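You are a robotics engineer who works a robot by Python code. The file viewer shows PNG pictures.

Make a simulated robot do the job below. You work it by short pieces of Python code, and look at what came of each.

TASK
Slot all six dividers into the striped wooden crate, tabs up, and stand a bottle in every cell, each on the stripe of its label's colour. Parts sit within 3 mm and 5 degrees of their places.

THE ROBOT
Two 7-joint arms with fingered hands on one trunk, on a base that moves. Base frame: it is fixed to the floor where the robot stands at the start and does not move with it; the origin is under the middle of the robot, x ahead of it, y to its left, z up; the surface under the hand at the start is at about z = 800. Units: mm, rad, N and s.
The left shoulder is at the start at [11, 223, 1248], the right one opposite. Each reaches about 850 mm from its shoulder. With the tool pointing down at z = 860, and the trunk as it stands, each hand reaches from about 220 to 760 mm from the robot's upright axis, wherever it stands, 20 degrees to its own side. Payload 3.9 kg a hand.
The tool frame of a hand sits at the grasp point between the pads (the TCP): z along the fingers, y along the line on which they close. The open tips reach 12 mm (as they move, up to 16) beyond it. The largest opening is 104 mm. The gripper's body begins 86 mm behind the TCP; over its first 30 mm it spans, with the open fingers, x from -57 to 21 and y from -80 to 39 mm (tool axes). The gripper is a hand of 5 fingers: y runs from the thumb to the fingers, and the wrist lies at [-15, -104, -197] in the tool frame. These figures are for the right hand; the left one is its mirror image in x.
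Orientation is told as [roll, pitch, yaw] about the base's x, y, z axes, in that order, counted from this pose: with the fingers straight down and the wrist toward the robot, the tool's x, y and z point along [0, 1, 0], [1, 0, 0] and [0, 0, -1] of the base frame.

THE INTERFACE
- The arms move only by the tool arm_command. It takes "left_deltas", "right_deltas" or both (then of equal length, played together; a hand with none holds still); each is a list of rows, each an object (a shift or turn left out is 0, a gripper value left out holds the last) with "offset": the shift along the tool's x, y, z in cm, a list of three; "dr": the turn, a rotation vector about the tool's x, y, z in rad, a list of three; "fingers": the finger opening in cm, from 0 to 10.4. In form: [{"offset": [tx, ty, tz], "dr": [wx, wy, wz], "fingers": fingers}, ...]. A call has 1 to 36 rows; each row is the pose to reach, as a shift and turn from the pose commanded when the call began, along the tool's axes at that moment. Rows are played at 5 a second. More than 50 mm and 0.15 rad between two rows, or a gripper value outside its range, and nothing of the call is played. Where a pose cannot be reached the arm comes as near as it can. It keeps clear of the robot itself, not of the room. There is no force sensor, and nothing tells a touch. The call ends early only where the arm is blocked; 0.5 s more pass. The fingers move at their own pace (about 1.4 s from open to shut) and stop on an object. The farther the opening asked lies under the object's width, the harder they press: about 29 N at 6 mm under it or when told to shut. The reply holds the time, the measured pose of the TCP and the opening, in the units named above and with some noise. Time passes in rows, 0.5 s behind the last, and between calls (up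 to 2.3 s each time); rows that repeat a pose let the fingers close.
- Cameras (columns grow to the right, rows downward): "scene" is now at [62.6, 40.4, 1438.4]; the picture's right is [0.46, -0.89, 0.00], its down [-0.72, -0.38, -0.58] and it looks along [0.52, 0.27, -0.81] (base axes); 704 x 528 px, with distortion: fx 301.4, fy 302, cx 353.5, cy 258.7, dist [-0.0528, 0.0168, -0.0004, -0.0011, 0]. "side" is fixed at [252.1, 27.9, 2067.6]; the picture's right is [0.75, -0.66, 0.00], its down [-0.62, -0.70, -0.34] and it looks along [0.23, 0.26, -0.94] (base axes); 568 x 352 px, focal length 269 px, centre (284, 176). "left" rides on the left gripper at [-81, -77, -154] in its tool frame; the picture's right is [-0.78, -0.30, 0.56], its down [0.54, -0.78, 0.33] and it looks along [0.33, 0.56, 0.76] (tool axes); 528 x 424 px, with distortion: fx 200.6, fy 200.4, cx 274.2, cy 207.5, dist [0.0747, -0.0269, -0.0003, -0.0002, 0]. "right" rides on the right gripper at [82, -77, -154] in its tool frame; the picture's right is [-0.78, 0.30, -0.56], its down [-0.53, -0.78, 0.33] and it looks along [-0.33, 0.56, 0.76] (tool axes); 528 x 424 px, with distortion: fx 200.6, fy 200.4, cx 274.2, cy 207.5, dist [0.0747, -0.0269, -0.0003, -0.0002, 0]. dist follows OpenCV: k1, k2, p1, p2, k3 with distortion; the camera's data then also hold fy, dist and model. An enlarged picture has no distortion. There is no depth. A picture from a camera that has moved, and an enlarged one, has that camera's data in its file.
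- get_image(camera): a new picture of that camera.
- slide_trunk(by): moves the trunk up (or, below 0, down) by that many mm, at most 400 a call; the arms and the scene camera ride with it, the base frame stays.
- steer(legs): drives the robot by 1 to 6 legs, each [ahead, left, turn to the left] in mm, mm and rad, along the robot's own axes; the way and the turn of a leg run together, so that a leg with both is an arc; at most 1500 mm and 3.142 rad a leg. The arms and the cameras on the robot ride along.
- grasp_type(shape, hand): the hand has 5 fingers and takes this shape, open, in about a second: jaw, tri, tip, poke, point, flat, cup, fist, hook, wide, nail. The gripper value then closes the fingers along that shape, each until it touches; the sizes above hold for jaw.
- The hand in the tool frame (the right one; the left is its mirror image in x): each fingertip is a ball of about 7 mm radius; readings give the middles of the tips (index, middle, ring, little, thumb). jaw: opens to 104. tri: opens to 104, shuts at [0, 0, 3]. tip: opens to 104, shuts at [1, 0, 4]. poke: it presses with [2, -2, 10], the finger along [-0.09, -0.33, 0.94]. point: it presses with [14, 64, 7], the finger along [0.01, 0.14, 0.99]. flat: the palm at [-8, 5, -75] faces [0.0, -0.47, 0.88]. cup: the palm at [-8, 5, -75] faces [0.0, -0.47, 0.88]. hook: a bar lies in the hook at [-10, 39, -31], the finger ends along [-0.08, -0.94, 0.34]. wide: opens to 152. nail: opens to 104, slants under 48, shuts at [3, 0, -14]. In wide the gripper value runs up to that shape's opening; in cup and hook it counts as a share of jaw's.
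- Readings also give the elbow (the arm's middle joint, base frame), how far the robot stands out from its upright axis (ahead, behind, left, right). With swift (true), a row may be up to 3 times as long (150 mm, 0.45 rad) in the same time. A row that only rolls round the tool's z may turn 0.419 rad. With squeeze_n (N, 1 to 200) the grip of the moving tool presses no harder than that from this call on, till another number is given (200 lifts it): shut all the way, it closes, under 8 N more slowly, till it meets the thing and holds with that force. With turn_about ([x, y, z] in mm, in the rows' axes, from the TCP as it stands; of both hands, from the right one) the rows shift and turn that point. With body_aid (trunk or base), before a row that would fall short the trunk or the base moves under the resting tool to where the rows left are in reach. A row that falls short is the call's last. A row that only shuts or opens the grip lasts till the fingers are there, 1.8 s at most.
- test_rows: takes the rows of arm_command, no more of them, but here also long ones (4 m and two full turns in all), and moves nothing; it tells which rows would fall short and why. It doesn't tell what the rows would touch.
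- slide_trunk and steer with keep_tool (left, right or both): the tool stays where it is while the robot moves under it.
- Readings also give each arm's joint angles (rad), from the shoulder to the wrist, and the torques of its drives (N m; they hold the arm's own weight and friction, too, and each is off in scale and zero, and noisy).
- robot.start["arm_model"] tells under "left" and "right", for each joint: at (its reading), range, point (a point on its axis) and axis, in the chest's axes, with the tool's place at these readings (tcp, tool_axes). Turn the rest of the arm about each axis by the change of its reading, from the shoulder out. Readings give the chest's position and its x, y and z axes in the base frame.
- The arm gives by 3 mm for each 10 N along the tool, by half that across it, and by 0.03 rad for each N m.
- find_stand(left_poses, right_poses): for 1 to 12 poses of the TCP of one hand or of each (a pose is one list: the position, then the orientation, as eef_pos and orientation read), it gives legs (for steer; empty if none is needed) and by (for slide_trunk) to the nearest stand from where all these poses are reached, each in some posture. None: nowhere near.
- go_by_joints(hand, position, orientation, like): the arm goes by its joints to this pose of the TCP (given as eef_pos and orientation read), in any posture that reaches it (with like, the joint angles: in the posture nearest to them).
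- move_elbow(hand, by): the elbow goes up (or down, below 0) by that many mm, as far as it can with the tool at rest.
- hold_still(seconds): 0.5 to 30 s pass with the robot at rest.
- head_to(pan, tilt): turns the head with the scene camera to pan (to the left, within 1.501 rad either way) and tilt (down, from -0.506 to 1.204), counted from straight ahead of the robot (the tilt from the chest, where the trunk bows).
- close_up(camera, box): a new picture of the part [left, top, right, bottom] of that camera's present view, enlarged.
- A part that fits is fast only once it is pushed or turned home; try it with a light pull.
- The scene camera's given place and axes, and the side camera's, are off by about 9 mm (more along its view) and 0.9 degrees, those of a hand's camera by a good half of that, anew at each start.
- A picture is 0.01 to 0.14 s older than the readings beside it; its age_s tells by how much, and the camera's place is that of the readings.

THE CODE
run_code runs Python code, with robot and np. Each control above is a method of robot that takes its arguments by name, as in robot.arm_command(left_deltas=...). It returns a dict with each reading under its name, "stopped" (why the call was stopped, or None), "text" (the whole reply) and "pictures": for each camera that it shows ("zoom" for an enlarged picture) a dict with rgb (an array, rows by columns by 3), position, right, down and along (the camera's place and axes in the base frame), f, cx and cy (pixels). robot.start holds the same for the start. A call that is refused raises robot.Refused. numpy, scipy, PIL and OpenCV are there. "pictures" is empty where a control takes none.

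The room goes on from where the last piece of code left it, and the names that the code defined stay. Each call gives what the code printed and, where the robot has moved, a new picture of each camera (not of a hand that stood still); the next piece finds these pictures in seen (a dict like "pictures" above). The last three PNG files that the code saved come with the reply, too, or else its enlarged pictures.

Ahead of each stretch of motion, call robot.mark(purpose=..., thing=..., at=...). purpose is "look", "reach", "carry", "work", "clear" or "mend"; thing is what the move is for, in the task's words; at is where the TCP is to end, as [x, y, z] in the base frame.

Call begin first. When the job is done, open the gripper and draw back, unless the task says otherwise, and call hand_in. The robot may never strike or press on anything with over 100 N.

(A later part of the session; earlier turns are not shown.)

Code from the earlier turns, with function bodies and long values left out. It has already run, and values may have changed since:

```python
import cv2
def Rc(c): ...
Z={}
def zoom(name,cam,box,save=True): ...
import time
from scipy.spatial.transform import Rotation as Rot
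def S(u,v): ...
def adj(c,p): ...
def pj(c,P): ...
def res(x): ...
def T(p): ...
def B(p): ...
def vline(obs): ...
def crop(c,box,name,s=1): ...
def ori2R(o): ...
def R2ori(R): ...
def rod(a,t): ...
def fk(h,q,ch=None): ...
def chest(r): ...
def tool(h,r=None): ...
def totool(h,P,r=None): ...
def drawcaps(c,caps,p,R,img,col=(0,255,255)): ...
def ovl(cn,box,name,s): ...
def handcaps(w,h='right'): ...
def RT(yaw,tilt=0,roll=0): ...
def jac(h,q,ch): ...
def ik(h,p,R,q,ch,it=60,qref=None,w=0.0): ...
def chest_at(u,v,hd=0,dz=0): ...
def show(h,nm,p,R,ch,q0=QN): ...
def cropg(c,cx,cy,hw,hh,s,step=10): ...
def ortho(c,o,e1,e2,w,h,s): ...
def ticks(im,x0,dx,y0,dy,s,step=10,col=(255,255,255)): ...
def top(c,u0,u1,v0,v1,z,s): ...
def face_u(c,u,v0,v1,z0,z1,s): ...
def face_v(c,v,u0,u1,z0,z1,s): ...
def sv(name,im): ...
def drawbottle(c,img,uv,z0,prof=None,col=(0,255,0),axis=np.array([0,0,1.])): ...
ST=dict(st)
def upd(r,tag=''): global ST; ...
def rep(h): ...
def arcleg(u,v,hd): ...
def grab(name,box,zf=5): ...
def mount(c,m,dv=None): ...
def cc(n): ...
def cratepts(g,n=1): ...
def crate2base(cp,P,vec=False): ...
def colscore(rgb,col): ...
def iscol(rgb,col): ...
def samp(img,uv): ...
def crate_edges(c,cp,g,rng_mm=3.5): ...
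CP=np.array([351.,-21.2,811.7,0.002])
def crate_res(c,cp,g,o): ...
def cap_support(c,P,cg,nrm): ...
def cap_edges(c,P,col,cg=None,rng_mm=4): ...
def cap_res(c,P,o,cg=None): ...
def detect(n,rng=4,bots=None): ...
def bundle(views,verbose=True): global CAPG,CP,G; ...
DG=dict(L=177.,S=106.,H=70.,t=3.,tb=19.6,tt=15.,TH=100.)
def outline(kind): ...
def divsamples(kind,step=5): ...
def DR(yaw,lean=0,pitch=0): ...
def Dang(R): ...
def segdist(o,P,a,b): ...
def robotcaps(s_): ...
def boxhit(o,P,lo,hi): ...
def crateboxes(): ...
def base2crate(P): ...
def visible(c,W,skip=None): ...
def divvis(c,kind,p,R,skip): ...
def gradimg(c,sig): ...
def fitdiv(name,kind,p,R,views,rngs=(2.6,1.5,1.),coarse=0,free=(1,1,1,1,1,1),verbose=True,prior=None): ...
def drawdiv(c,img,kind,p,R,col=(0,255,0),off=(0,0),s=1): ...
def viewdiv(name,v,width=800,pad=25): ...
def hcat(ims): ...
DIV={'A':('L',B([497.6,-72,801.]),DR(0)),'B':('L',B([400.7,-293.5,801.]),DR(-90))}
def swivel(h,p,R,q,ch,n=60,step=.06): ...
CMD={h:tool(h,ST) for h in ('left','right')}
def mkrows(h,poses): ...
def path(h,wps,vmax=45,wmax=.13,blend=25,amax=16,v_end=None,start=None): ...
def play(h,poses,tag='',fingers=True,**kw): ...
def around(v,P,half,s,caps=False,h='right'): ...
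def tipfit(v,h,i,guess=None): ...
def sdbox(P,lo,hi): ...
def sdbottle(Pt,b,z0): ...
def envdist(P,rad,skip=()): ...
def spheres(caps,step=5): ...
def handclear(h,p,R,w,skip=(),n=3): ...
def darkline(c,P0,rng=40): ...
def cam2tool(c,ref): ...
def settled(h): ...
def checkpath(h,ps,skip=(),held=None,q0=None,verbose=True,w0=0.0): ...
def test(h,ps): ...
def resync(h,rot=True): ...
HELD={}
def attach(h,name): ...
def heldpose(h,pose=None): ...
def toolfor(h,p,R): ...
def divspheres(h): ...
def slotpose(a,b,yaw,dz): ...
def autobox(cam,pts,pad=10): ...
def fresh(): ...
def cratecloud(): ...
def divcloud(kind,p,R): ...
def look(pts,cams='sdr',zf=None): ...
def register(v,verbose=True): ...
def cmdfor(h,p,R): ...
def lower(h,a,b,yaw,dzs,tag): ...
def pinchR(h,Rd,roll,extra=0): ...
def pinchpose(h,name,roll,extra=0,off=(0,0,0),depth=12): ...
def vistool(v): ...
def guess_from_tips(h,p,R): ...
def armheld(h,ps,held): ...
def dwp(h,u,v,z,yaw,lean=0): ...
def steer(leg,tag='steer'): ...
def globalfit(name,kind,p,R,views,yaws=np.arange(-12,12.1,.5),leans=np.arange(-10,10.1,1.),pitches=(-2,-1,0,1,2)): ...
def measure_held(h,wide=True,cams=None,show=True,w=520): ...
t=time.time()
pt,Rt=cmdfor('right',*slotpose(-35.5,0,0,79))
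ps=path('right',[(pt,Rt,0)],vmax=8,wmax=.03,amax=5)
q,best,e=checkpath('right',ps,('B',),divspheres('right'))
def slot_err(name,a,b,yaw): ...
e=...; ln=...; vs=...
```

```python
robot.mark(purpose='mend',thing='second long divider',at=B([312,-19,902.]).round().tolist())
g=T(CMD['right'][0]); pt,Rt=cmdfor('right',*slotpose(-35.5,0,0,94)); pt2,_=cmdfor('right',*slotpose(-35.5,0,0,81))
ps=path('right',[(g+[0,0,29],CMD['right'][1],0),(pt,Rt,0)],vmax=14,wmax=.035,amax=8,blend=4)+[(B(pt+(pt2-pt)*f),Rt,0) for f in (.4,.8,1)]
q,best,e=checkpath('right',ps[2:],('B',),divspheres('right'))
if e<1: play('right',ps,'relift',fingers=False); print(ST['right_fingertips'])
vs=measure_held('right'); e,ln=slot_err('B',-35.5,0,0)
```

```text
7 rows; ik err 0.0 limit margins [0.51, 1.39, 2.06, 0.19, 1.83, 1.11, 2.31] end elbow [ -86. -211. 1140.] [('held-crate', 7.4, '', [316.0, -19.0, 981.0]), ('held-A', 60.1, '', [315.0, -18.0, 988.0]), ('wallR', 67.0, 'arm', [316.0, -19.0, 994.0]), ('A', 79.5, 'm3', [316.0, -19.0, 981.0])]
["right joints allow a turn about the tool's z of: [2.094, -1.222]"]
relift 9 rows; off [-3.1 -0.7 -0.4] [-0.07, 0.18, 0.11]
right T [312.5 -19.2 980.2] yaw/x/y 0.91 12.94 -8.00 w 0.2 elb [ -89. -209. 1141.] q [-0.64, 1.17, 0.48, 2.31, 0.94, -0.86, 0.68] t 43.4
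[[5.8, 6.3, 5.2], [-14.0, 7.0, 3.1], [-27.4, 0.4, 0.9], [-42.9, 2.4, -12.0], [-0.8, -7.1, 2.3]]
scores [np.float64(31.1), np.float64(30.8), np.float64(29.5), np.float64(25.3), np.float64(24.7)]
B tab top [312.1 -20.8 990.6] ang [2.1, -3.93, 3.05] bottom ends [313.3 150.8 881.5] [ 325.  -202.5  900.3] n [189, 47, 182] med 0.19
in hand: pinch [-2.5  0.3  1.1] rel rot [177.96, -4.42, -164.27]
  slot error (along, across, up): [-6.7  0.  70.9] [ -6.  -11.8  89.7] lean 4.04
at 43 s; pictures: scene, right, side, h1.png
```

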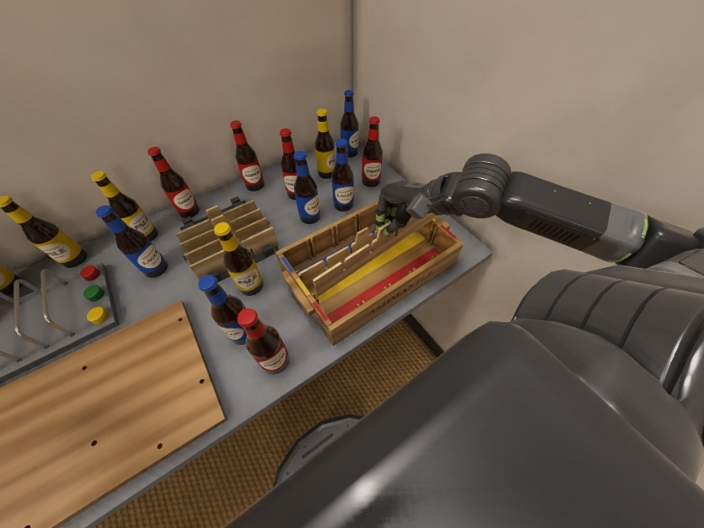

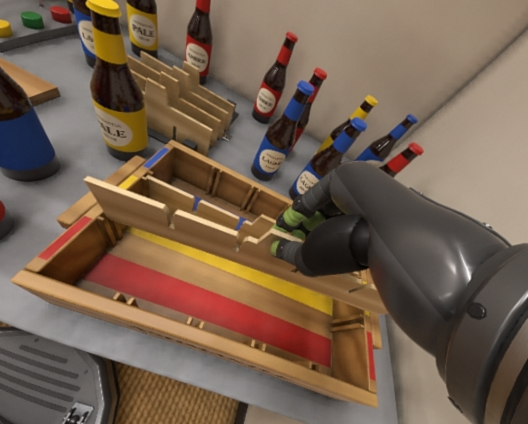

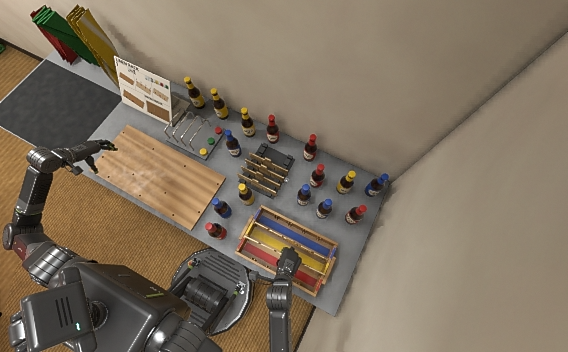

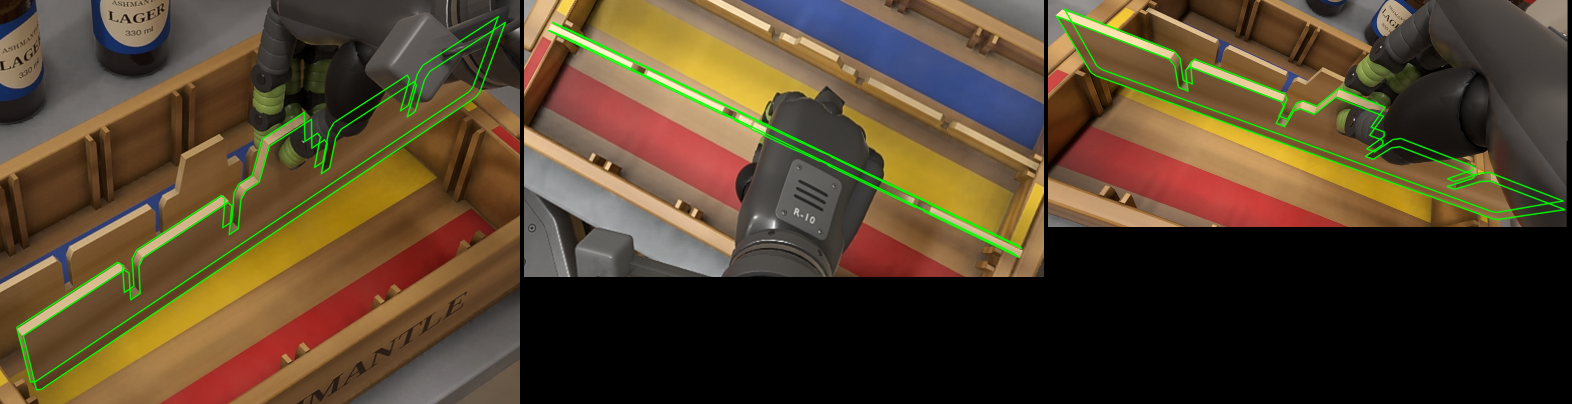

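```python
pt,Rt=cmdfor('right',*slotpose(-35.5,0,0,89)); pt2,_=cmdfor('right',*slotpose(-35.5,0,0,78))
ps=path('right',[(pt,Rt,0)],vmax=8,wmax=.025,amax=6)+[(B(pt+(pt2-pt)*f),Rt,0) for f in (.4,.8,1)]
q,best,e=checkpath('right',ps,('B',),divspheres('right'))
if e<1: play('right',ps,'square',fingers=False); print(ST['right_fingertips'])
vs=measure_held('right'); e,ln=slot_err('B',-35.5,0,0)
```

```text
8 rows; ik err 0.0 limit margins [0.53, 1.33, 2.1, 0.2, 1.85, 1.09, 2.23] end elbow [ -73. -218. 1151.] [('held-crate', 5.5, '', [316.0, -17.0, 979.0]), ('held-A', 56.8, '', [316.0, -18.0, 982.0]), ('wallR', 60.0, 'arm', [316.0, -17.0, 990.0]), ('A', 76.7, 'm2', [316.0, -17.0, 979.0])]
["right joints allow a turn about the tool's z of: [2.094, -3.665]"]
square 8 rows; off [-1.8 -1.3 -0.8] [-0.29, -0.23, 0.14]
right T [314.3 -18.  978. ] yaw/x/y -2.02 15.66 -4.28 w 0.2 elb [ -80. -211. 1147.] q [-0.61, 1.21, 0.46, 2.28, 1.0, -0.89, 0.73] t 45.4
[[6.0, 5.3, 3.4], [-12.0, 7.4, 2.6], [-25.4, 1.1, -0.3], [-42.9, 2.4, -12.0], [-0.8, -7.1, 2.3]]
scores [np.float64(31.7), np.float64(31.7), np.float64(31.5), np.float64(31.1), np.float64(21.0)]
B tab top [312.5 -19.7 988.7] ang [3.43, -1.88, 0.05] bottom ends [305.2 157.1 888.6] [ 326.4 -196.2  888.9] n [212, 34, 174] med 0.20
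in hand: pinch [-2.  -1.4  0.7] rel rot [174.23, -3.92, -164.79]
  slot error (along, across, up): [-0.3  8.1 78. ] [  0.3 -13.2  78.3] lean 1.88
at 45 s; pictures: scene, right, side, h1.png
```

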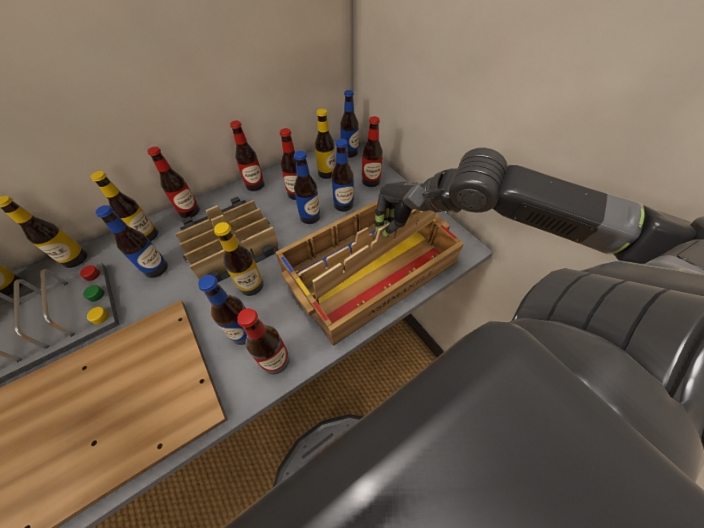

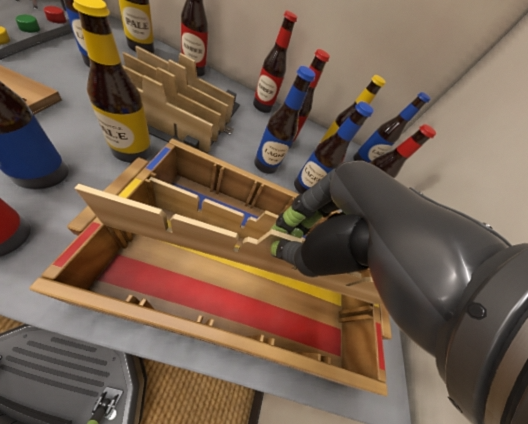

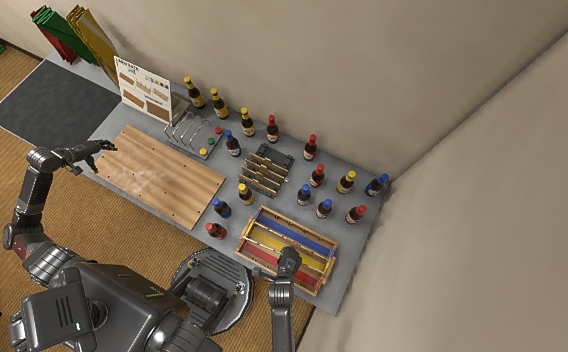

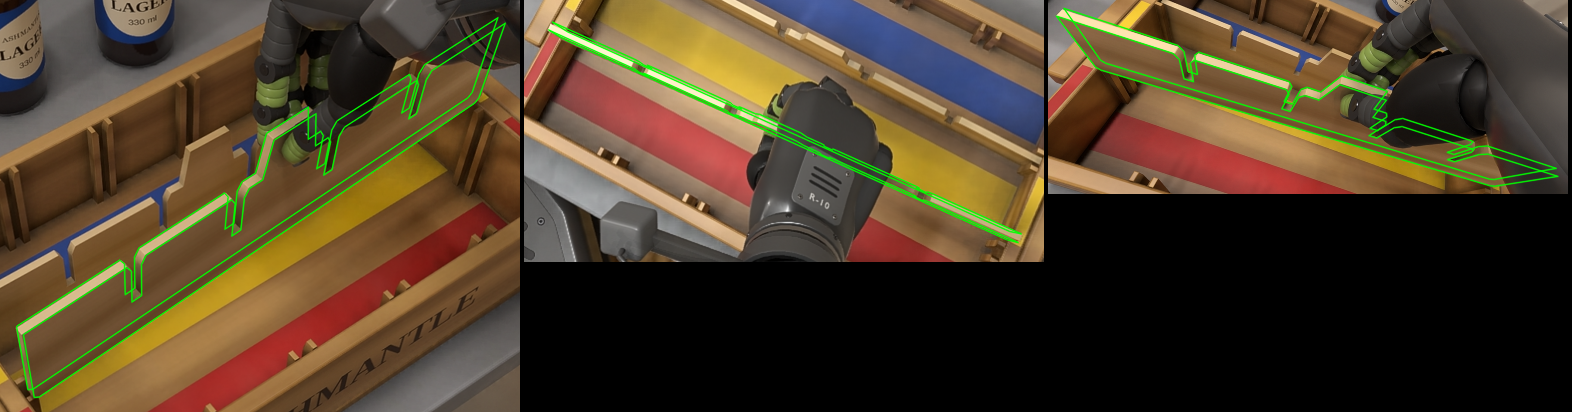

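```python
pt,Rt=cmdfor('right',*slotpose(-35.5,0,0,79)); pt2,_=cmdfor('right',*slotpose(-35.5,0,0,76))
ps=path('right',[(pt,Rt,0)],vmax=6,wmax=.018,amax=4)+[(B(pt+(pt2-pt)*f),Rt,0) for f in (.6,1)]
play('right',ps,'square',fingers=False); print(ST['right_fingertips'])
vs=measure_held('right'); e,ln=slot_err('B',-35.5,0,0)
zoom('z1','right',[255,195,335,265],False); zoom('z2','scene',[365,200,425,250],False)
sv('h2',hcat([Z['z1']['rgb'],Z['z2']['rgb']]))
```

```text
["right joints allow a turn about the tool's z of: [2.094, -3.665]"]
square 7 rows; off [-1.6 -1.8 -1.3] [-0.08, -0.23, 0.22]
right T [315.  -18.5 975.3] yaw/x/y -5.93 15.74 -2.32 w 0.2 elb [ -70. -217. 1150.] q [-0.58, 1.23, 0.41, 2.29, 0.96, -0.93, 0.84] t 47.1
[[6.3, 6.2, 3.6], [-13.4, 7.0, 3.4], [-25.4, 1.1, -0.3], [-42.9, 2.4, -12.0], [-0.9, -7.9, 3.2]]
scores [np.float64(29.9), np.float64(29.9), np.float64(29.8), np.float64(29.6), np.float64(21.4)]
B tab top [313.2 -19.2 986.7] ang [-4.14, -0.23, 0.94] bottom ends [326.3 155.7 883.8] [ 300.7 -197.4  889.6] n [238, 109, 178] med 0.23
in hand: pinch [-1.2 -1.6  0.2] rel rot [178.22, -2.59, -163.4]
  slot error (along, across, up): [ -1.8 -12.9  73.2] [-0.8 12.5 79. ] lean 0.16
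at 47 s; pictures: scene, right, side, h1.png, h2.png
```

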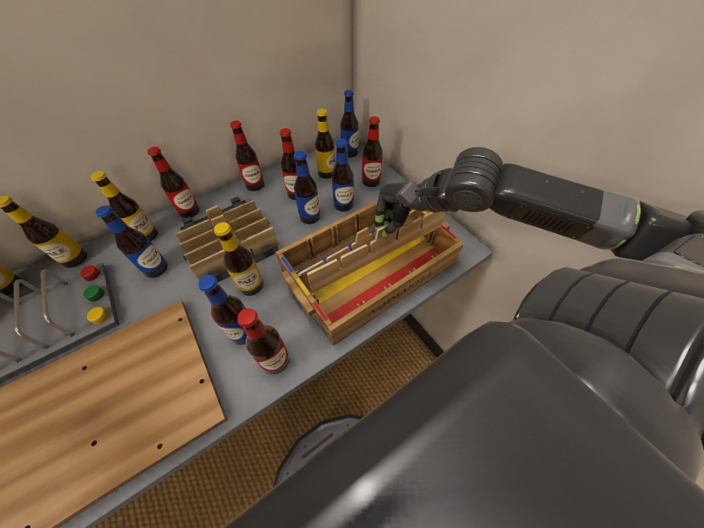

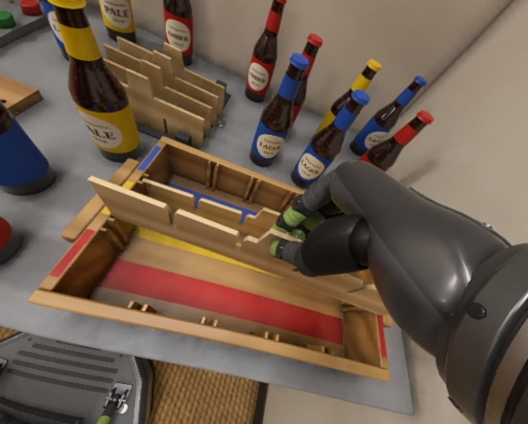

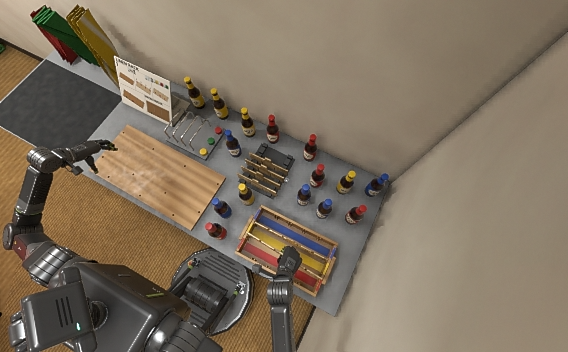

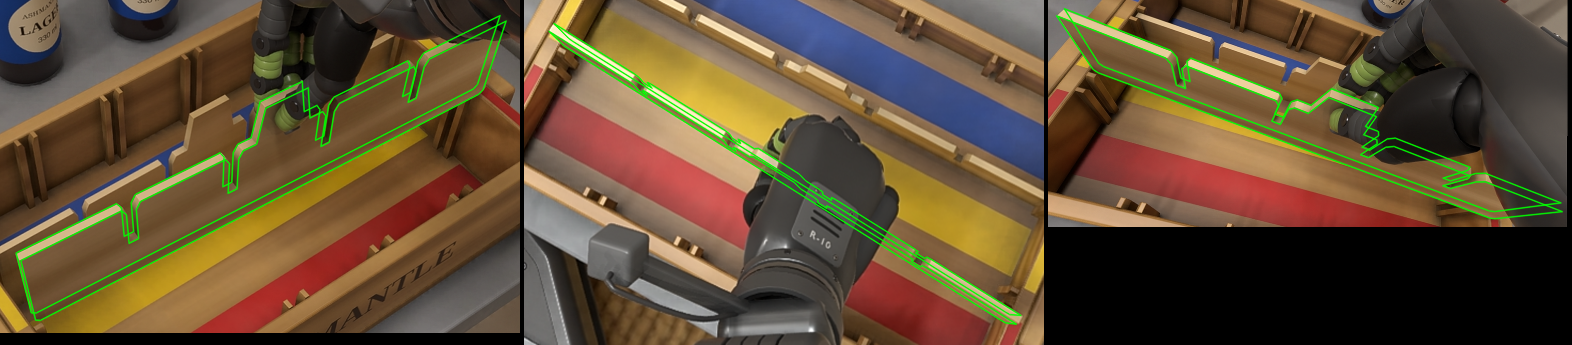

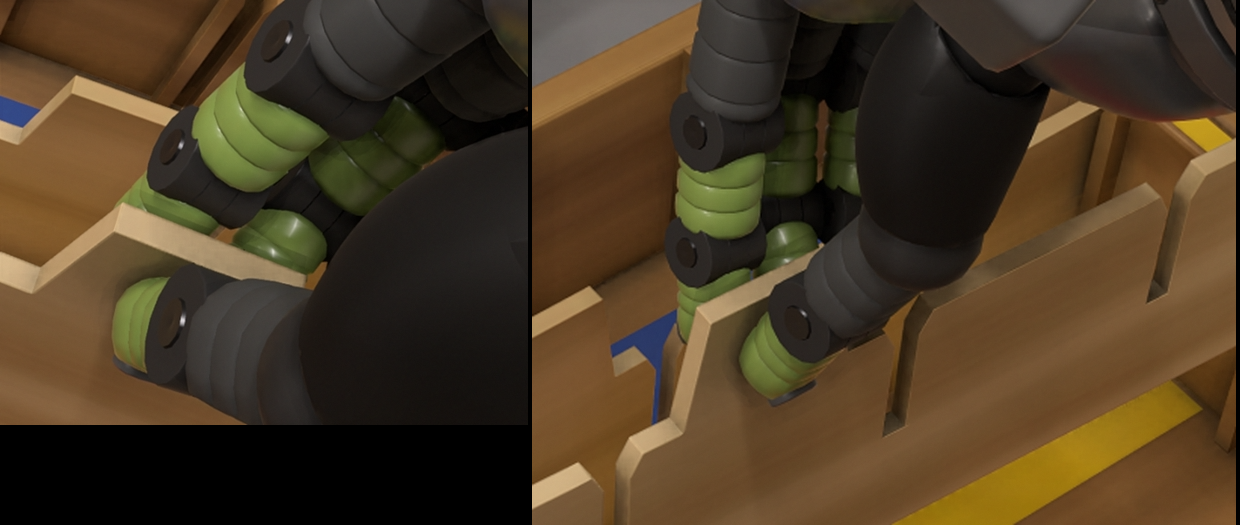

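```python
r=robot.get_image(camera='right'); print({k:v for k,v in r.items() if k not in ('pictures',)})
vs=measure_held('right',show=False); e,ln=slot_err('B',-35.5,0,0)
```

```text
{'stopped': None, 'text': 'taken', 'taken': ''}
scores [np.float64(30.6), np.float64(30.6), np.float64(30.5), np.float64(30.4), np.float64(30.3)]
B tab top [313.2 -19.2 986.7] ang [-4.15, -0.23, 0.95] bottom ends [326.3 155.7 883.8] [ 300.7 -197.4  889.6] n [239, 110, 179] med 0.23
in hand: pinch [-1.2 -1.7  0.2] rel rot [178.22, -2.58, -163.39]
  slot error (along, across, up): [ -1.8 -12.9  73.2] [-0.8 12.5 79. ] lean 0.17
at 47 s; pictures: 604_zoom.png, 605_zoom.png, 606_zoom.png
```

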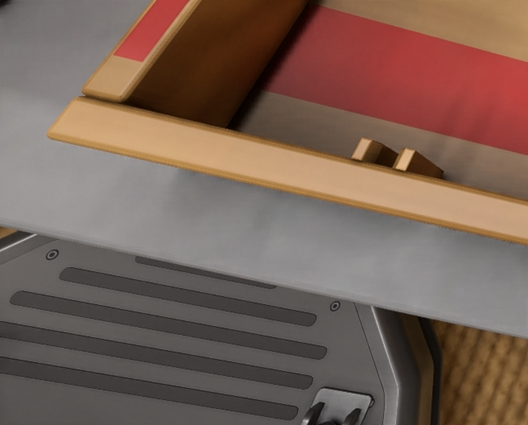

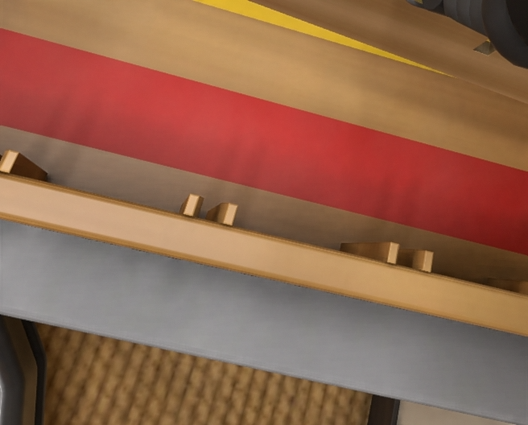

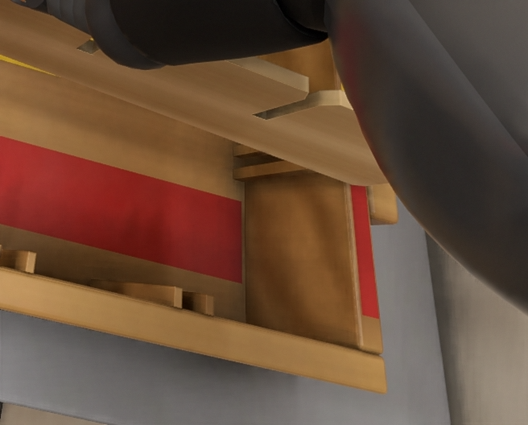

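```python
for i in range(2):
    upd(robot.hold_still(seconds=0.7),'hold'); print(ST['clock'],ST['right_fingertips'],ST['right_grip_width'])
    vs=measure_held('right',show=(i==1)); e,ln=slot_err('B',-35.5,0,0)
```

```text
47.8 [[6.3, 6.2, 3.6], [-14.3, 6.3, 3.8], [-25.4, 1.1, -0.3], [-42.9, 2.4, -12.0], [-0.9, -7.9, 3.2]] 0.2
scores [np.float64(30.8), np.float64(30.8), np.float64(30.8), np.float64(30.8), np.float64(30.8)]
B tab top [312.9 -18.9 986.8] ang [-5.8, -0.27, 1.16] bottom ends [331.1 155.1 883.2] [ 295.3 -197.   890.4] n [227, 86, 180] med 0.22
in hand: pinch [-1.  -1.9  0.1] rel rot [179.8, -2.1, -163.1]
  slot error (along, across, up): [ -2.4 -17.7  72.6] [-0.5 17.9 79.8] lean 0.15
48.5 [[6.3, 6.2, 3.6], [-14.3, 6.3, 3.8], [-25.4, 1.1, -0.3], [-42.9, 2.4, -12.0], [-0.9, -7.9, 3.2]] 0.2
scores [np.float64(29.3), np.float64(29.3), np.float64(29.3), np.float64(29.3), np.float64(29.2)]
B tab top [312.9 -19.  986.7] ang [-5.86, -0.16, 0.5] bottom ends [331.2 156.2 885.2] [ 295.  -196.   888.2] n [244, 108, 189] med 0.23
in hand: pinch [-1.  -2.   0.3] rel rot [179.89, -2.19, -163.76]
  slot error (along, across, up): [ -1.3 -17.8  74.6] [ 0.6 18.2 77.6] lean 0.11
at 49 s; pictures: scene, side, h1.png
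```

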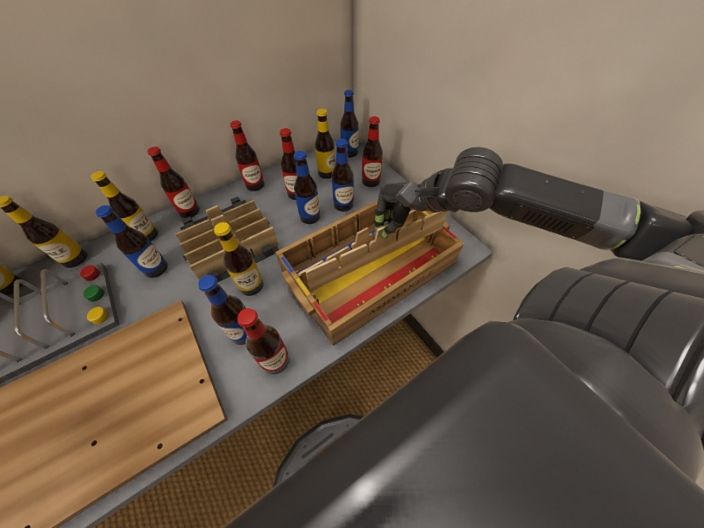

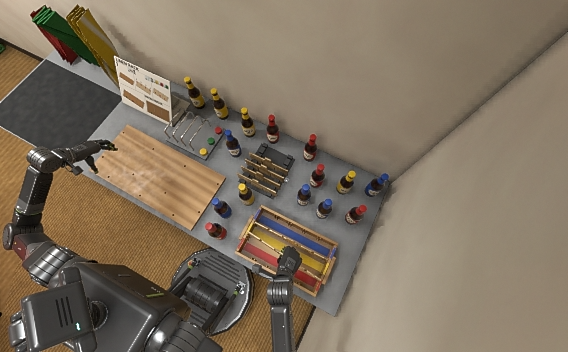

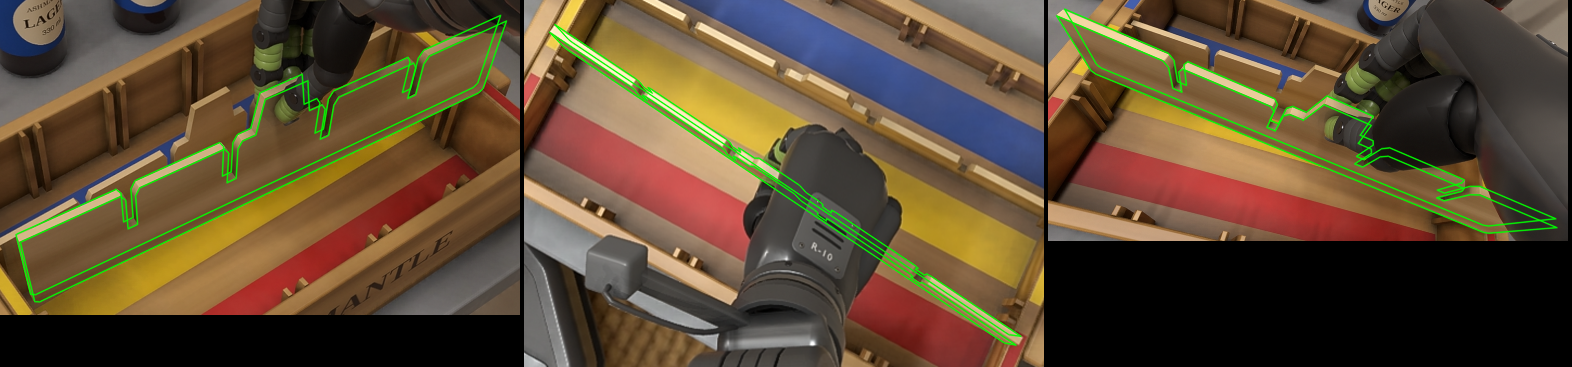

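```python
pt,Rt=cmdfor('right',*slotpose(-35.5,0,0,80))
ps=path('right',[(pt,Rt,0)],vmax=6,wmax=.025,amax=4)
play('right',ps,'square',squeeze_n=12); print(ST['right_fingertips'])
vs=measure_held('right',show=False); e,ln=slot_err('B',-35.5,0,0)
upd(robot.hold_still(seconds=0.6),'hold'); print(ST['clock'],ST['right_fingertips'],ST['right_grip_width'])
vs=measure_held('right'); e,ln=slot_err('B',-35.5,0,0)
```

```text
["right joints allow a turn about the tool's z of: [2.269, -3.665]"]
square 5 rows; off [-1.4 -1.7  0.4] [-0.02, 0.23, 0.02]
right T [315.4 -18.7 980.9] yaw/x/y -0.48 16.27 -1.67 w 0.2 elb [ -67. -216. 1161.] q [-0.6, 1.26, 0.45, 2.24, 1.11, -0.89, 0.67] t 49.9
[[7.2, 4.4, 3.8], [-10.3, 7.8, 3.8], [-25.4, 1.1, -0.3], [-42.9, 2.4, -12.0], [-1.7, -9.6, 3.9]]
scores [np.float64(32.9), np.float64(32.9), np.float64(32.8), np.float64(31.1), np.float64(26.2)]
B tab top [313.  -18.9 990. ] ang [7.53, -2.56, -1.42] bottom ends [293.7 159.5 894.5] [ 340.5 -191.3  885.8] n [221, 24, 161] med 0.21
in hand: pinch [-0.7 -2.1  2.7] rel rot [171.59, -1.43, -165.56]
  slot error (along, across, up): [ 2.  19.7 83.9] [  5.3 -27.3  75.1] lean 2.35
50.5 [[5.9, 5.2, 3.8], [-10.3, 7.8, 3.8], [-25.4, 1.1, -0.3], [-42.9, 2.4, -12.0], [-1.7, -9.6, 3.9]] 0.2
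scores [np.float64(27.7), np.float64(27.7), np.float64(27.6), np.float64(27.2), np.float64(26.5)]
B tab top [312.4 -18.5 990.8] ang [6.46, -2.42, -0.83] bottom ends [296.4 159.2 893.4] [ 336.4 -192.5  888.3] n [229, 48, 159] med 0.23
in hand: pinch [-0.3 -2.5  2.1] rel rot [172.67, -1.27, -164.9]
  slot error (along, across, up): [ 1.8 17.  82.8] [  4.1 -23.3  77.7] lean 2.31
at 51 s; pictures: scene, right, side, h1.png
```

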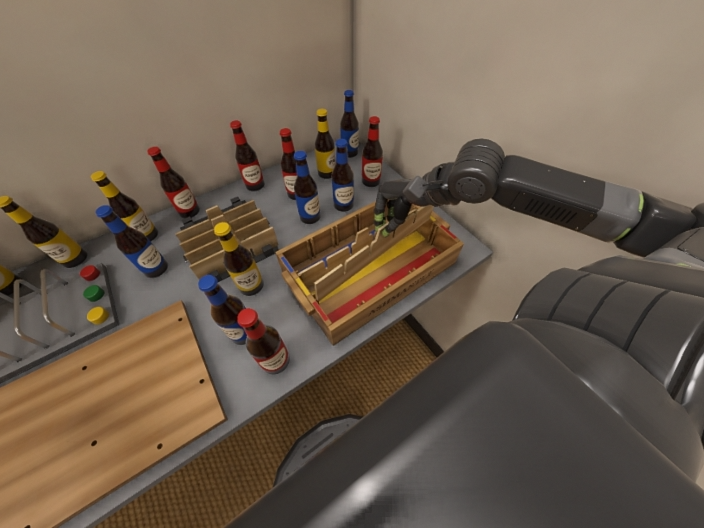

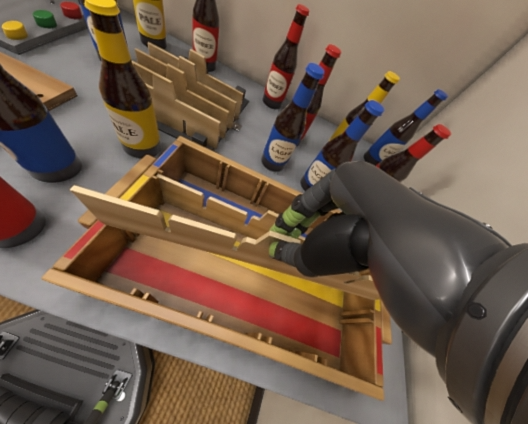

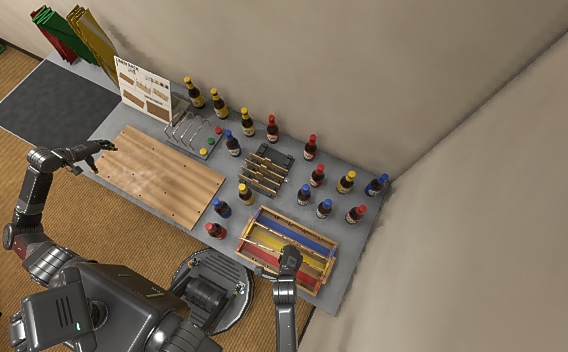

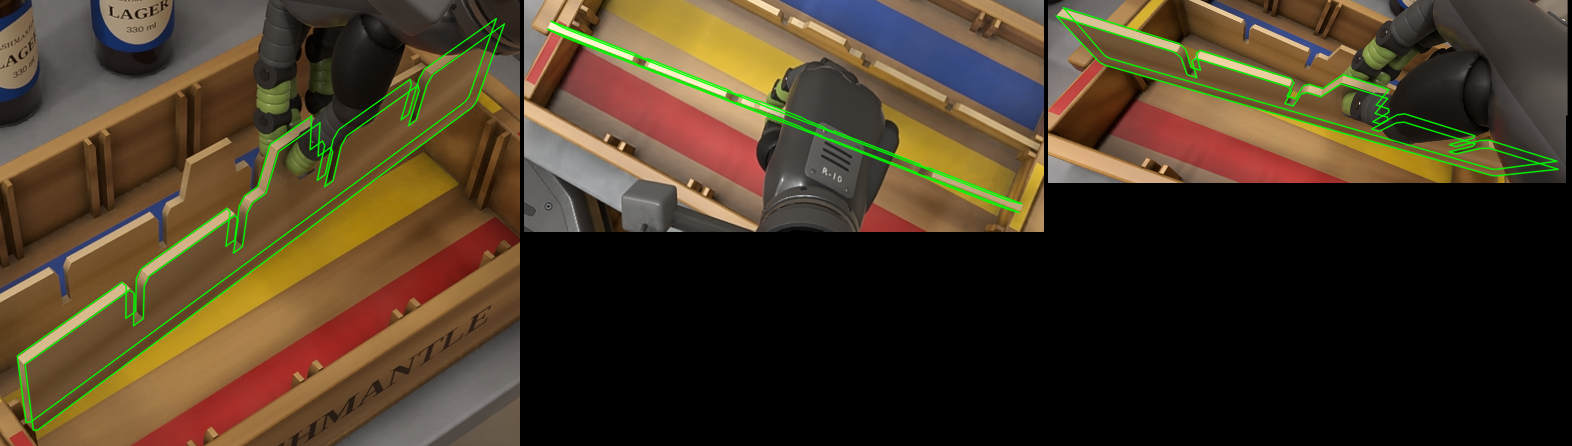

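```python
for i in range(2):
    upd(robot.hold_still(seconds=1.0),'hold'); print(ST['clock'],ST['right_fingertips'],ST['right_grip_width'])
    vs=measure_held('right',show=False); e,ln=slot_err('B',-35.5,0,0)
kind,p,R=DIV['B']; pt,Rt=tool('right',ST); print([((pt+Rt@np.array(t)-p)@R) for t in ST['right_fingertips']])
zoom('z1','right',[255,195,335,265],False); zoom('z2','scene',[365,200,425,250],False)
sv('h2',hcat([Z['z1']['rgb'],Z['z2']['rgb']]))
```

```text
51.5 [[5.9, 5.2, 3.8], [-9.8, 7.3, 3.0], [-25.4, 1.1, -0.3], [-42.9, 2.4, -12.0], [-0.5, -9.0, 4.1]] 0.2
scores [np.float64(28.2), np.float64(28.1), np.float64(28.0), np.float64(28.0), np.float64(27.9)]
B tab top [312.2 -18.2 990.8] ang [5.5, -2.49, -0.83] bottom ends [299.3 159.8 893.5] [ 333.5 -192.5  888.4] n [228, 47, 162] med 0.23
in hand: pinch [ 0.  -2.7  2. ] rel rot [173.56, -0.94, -164.84]
  slot error (along, across, up): [ 2.3 14.1 82.9] [  4.  -20.3  77.8] lean 2.40
52.5 [[5.9, 5.2, 3.8], [-9.8, 7.3, 3.0], [-25.4, 1.1, -0.3], [-42.9, 2.4, -12.0], [-0.5, -9.0, 4.1]] 0.2
scores [np.float64(28.6), np.float64(28.6), np.float64(28.4), np.float64(28.4), np.float64(28.4)]
B tab top [312.6 -17.9 990.8] ang [3.67, -1.72, -0.66] bottom ends [304.1 160.  892.9] [ 326.9 -193.2  888.8] n [237, 47, 169] med 0.23
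in hand: pinch [ 0.2 -2.5  2.2] rel rot [175.54, -1.18, -164.57]
  slot error (along, across, up): [ 2.6  9.3 82.3] [  3.3 -13.7  78.2] lean 1.67
[array([ 5.3, -8.1, 88. ]), array([-10.2,  -9. ,  84.6]), array([-25.6,  -1.5,  83.6]), array([-45.6,  -1.2,  90.2]), array([ 0.4,  6.5, 86. ])]
at 53 s; pictures: scene, side, h2.png
```

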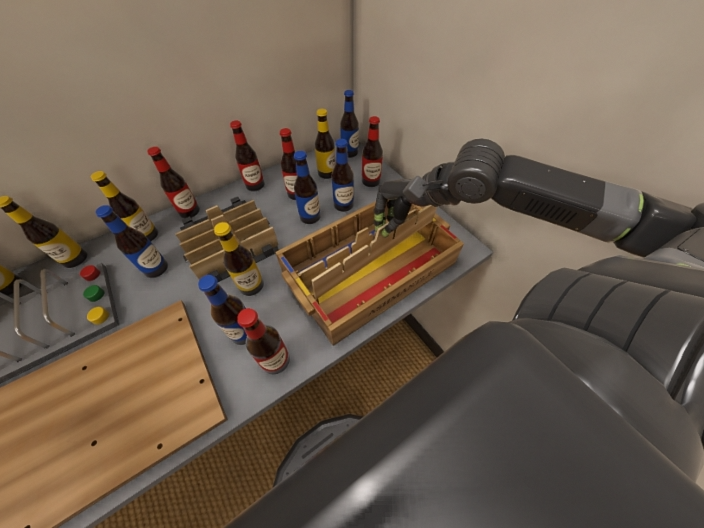

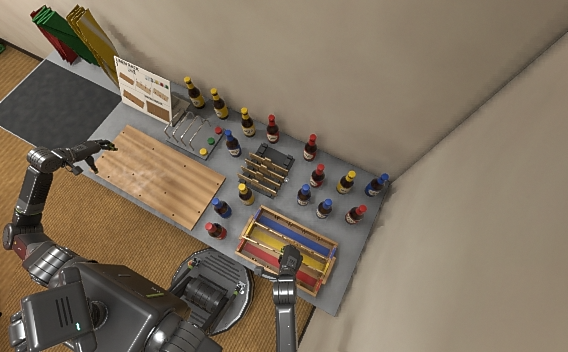

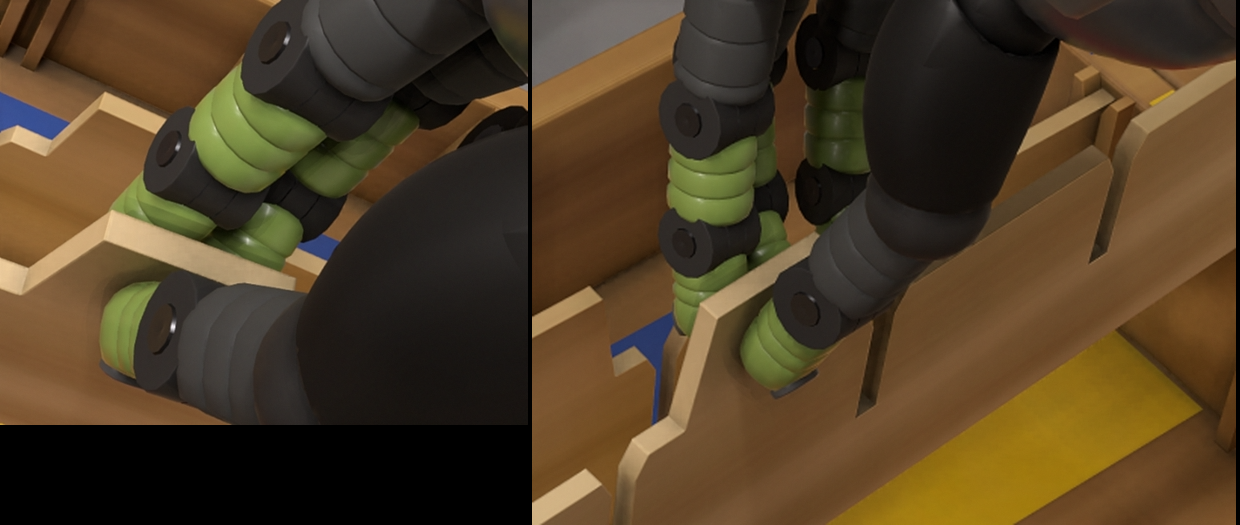

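```python
for s_ in (4.0,1.0):
    upd(robot.hold_still(seconds=s_),'hold'); print(ST['clock'],ST['right_fingertips'],ST['right_grip_width'])
    vs=measure_held('right',show=False); e,ln=slot_err('B',-35.5,0,0)
sv('h1',viewdiv('B',vs[0],500))
```

```text
56.5 [[6.3, 6.5, 5.3], [-9.8, 7.3, 3.0], [-25.4, 1.1, -0.3], [-42.9, 2.4, -12.0], [1.8, -10.0, 3.6]] 0.2
scores [np.float64(29.1), np.float64(29.1), np.float64(29.1), np.float64(28.9), np.float64(28.9)]
B tab top [312.9 -17.2 991.1] ang [1.85, -0.81, -1.54] bottom ends [308.5 162.4 895.9] [ 320.  -191.3  886.4] n [250, 51, 176] med 0.21
in hand: pinch [ 1.2 -2.3  2.1] rel rot [177.54, -1.54, -165.36]
  slot error (along, across, up): [ 4.9  4.9 85.3] [ 5.3 -6.9 75.8] lean 0.76
57.5 [[6.3, 6.5, 5.3], [-9.8, 7.3, 3.0], [-25.4, 1.1, -0.3], [-42.9, 2.4, -12.0], [1.8, -10.0, 3.6]] 0.2
scores [np.float64(29.5), np.float64(29.5), np.float64(29.4), np.float64(29.4), np.float64(29.3)]
B tab top [313.  -17.1 991.1] ang [1.86, -0.77, -1.35] bottom ends [308.5 162.1 895.3] [ 320.1 -191.6  886.9] n [246, 47, 171] med 0.24
in hand: pinch [ 1.2 -2.3  2.2] rel rot [177.57, -1.69, -165.18]
  slot error (along, across, up): [ 4.7  4.9 84.7] [ 5.  -6.9 76.3] lean 0.73
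at 58 s; pictures: scene, side, h1.png
```

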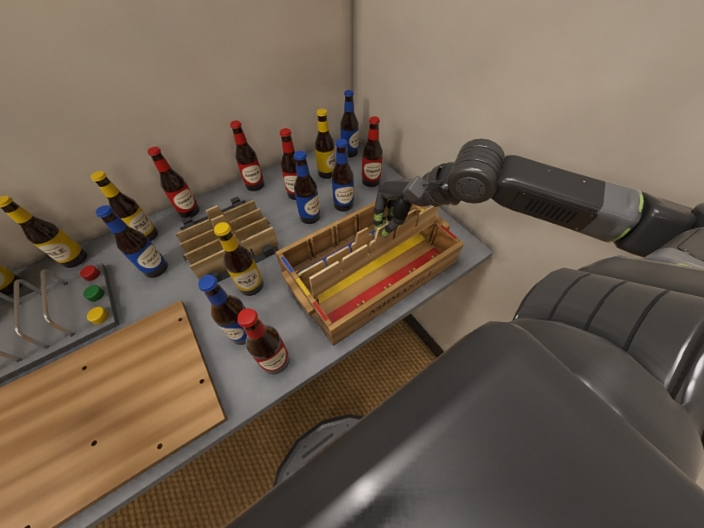

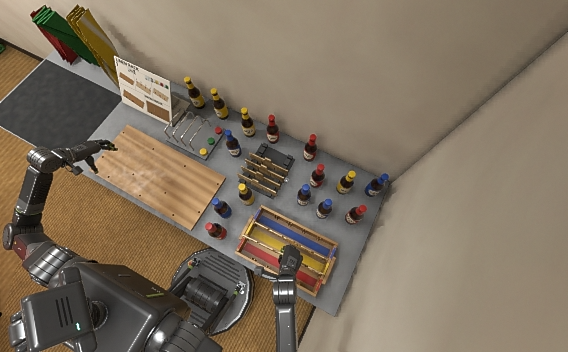

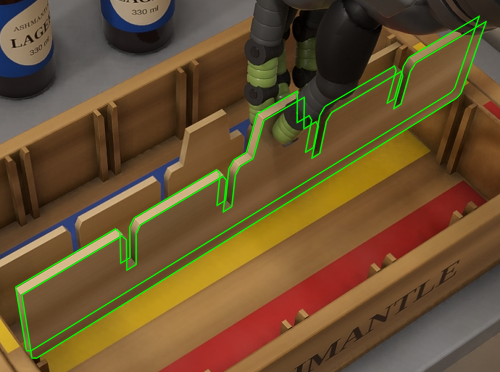

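```python
robot.mark(purpose='carry',thing='second long divider',at=B([312,-19,902.]).round().tolist())
pt,Rt=cmdfor('right',*slotpose(-35.5,0,0,81)); pt2,_=cmdfor('right',*slotpose(-35.5,0,0,76.5))
ps=path('right',[(pt,Rt,0)],vmax=6,wmax=.018,amax=4)+[(B(pt+(pt2-pt)*f),Rt,0) for f in (.6,1)]
play('right',ps,'square',fingers=False); print(ST['right_fingertips'])
vs=measure_held('right',show=False); e,ln=slot_err('B',-35.5,0,0)
sv('h1',viewdiv('B',vs[0],500))
```

```text
["right joints allow a turn about the tool's z of: [0.349, -3.665]"]
square 6 rows; off [-1.1 -2.4 -0.5] [0.16, 0.03, 0.0]
right T [315.8 -22.2 976.1] yaw/x/y -2.54 15.07 -1.13 w 0.2 elb [ -65. -217. 1161.] q [-0.58, 1.27, 0.42, 2.25, 1.05, -0.91, 0.74] t 59.2
[[6.3, 6.5, 5.3], [-9.8, 7.3, 3.0], [-25.4, 1.1, -0.3], [-42.9, 2.4, -12.0], [1.8, -10.0, 3.6]]
scores [np.float64(33.2), np.float64(33.1), np.float64(33.1), np.float64(33.0), np.float64(22.5)]
B tab top [313.2 -19.8 986.6] ang [-0.1, -0.15, -0.26] bottom ends [313.8 157.7 887.4] [ 313.2 -196.3  885.8] n [247, 117, 180] med 0.21
in hand: pinch [ 1.8 -2.7  2. ] rel rot [177.6, -1.61, -165.25]
  slot error (along, across, up): [ 0.2 -0.4 76.8] [ 0.2 -0.  75.2] lean 0.16
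at 59 s; pictures: scene, right, side, h1.png
```

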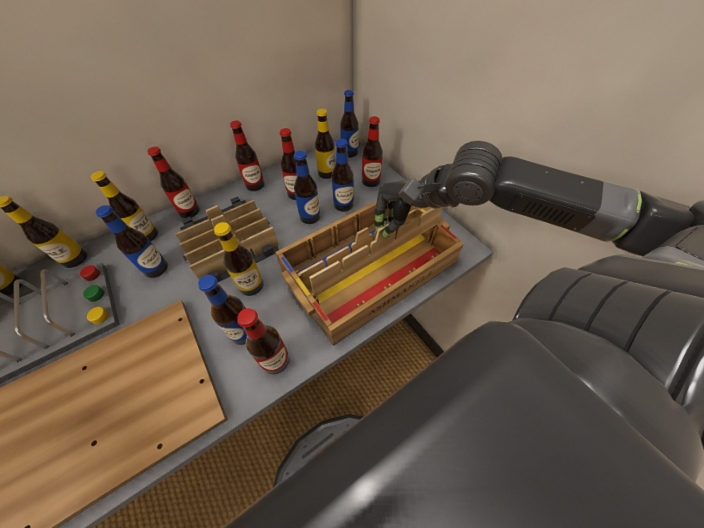

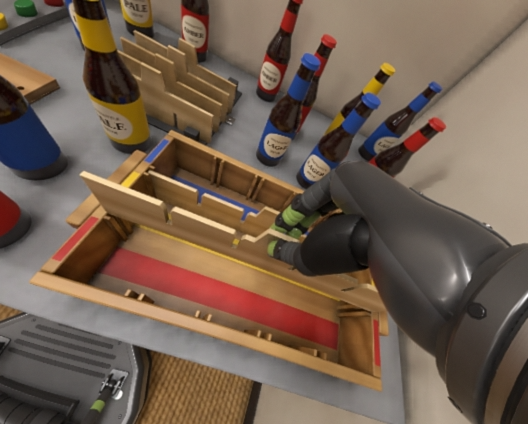

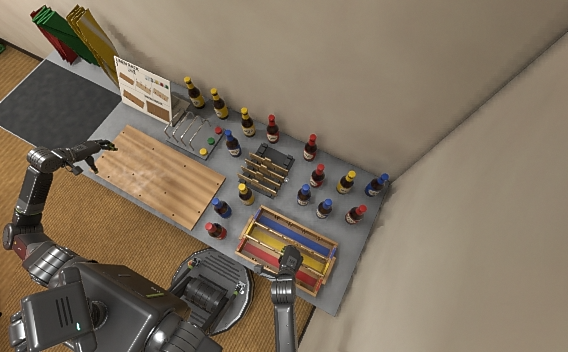

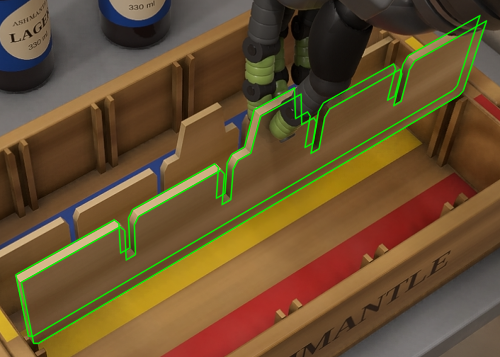

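```python
def down(h,ds,tag):
    p,R=CMD[h]; play(h,[(p-[0,0,d],R,None) for d in ds],tag,fingers=False)
down('right',[3,7,11,14],'enter')
vs=measure_held('right',False,show=False); e,ln=slot_err('B',-35.5,0,0)
if np.abs(e[:,1]).max()<1.5 and np.abs(e[:,2]-62).max()<3 and abs(ln)<2:
    lower('right',-35.5,0,0,[56,45,33,21,10,4,0.5,-1],'seat')
    vs=measure_held('right',False,show=False); e,ln=slot_err('B',-35.5,0,0)
sv('h1',viewdiv('B',vs[0],600))
```

```text
["right joints allow a turn about the tool's z of: [2.094, -3.665]"]
enter 4 rows; off [-2.9  0.1  1.5] [0.16, -0.03, 0.0]
right T [314.  -19.6 964.1] yaw/x/y -2.53 15.07 -1.19 w 0.2 elb [ -65. -220. 1164.] q [-0.58, 1.27, 0.36, 2.24, 1.0, -0.86, 0.76] t 60.4
scores [np.float64(31.0), np.float64(30.9), np.float64(24.5), np.float64(22.2), np.float64(20.9)]
B tab top [313.1 -16.2 973.6] ang [-0.14, 0.03, 2.34] bottom ends [313.5 156.6 866.5] [ 312.6 -197.1  880.9] n [230, 118, 155] med 0.20
in hand: pinch [ 2.2 -1.1  3.1] rel rot [177.7, -1.83, -162.66]
  slot error (along, across, up): [-0.9 -0.1 55.9] [-0.6  0.5 70.3] lean -0.03
at 60 s; pictures: scene, right, side, h1.png
```

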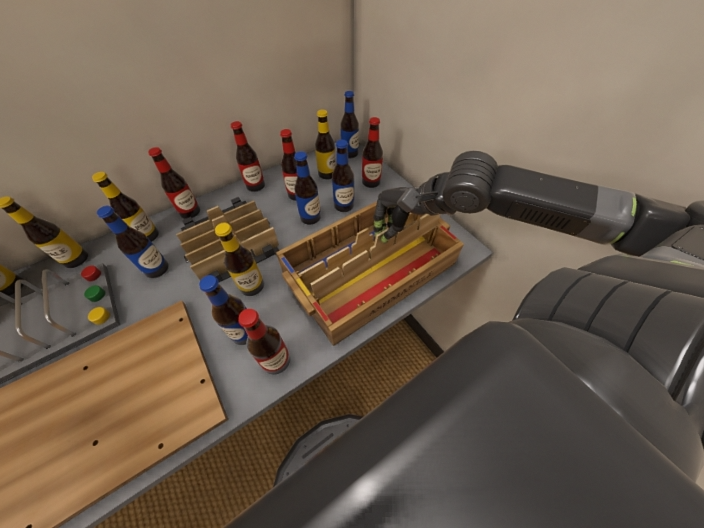

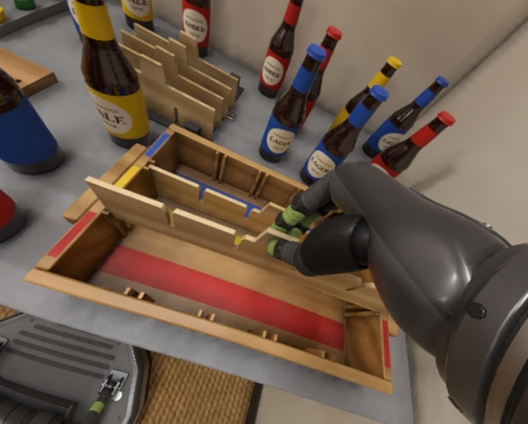

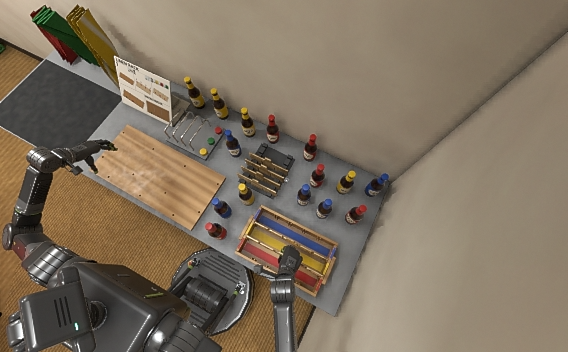

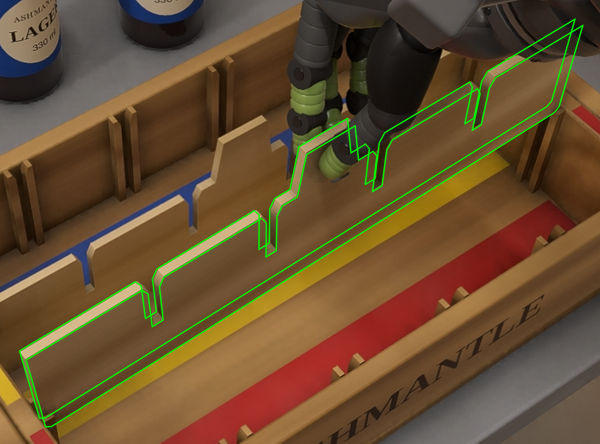

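```python
def endview(v,name,sg,half=45,s=5,draw=True):
    kind,p,R=DIV[name]; c=cc(v); uv=pj(c,crate2base(CP,[base2crate(p)[0],sg*178,72])); x0,y0=int(uv[0]-half),int(uv[1]-half)
    Mx=np.array([[s,0,-(x0-.5)*s-.5],[0,s,-(y0-.5)*s-.5]],float); im=cv2.warpAffine(c['rgb'],Mx,(2*half*s,2*half*s),flags=cv2.INTER_CUBIC)
    if draw: drawdiv(c,im,kind,p,R,off=(x0,y0),s=s)
    return im
sv('h1',np.vstack([hcat([endview(vs[0],'B',-1,draw=d),endview(vs[1],'B',-1,draw=d),endview(vs[0],'B',1,draw=d),endview(vs[2],'B',1,draw=d)]) for d in (False,True)]))
```

```text
at 60 s; pictures: h1.png
```

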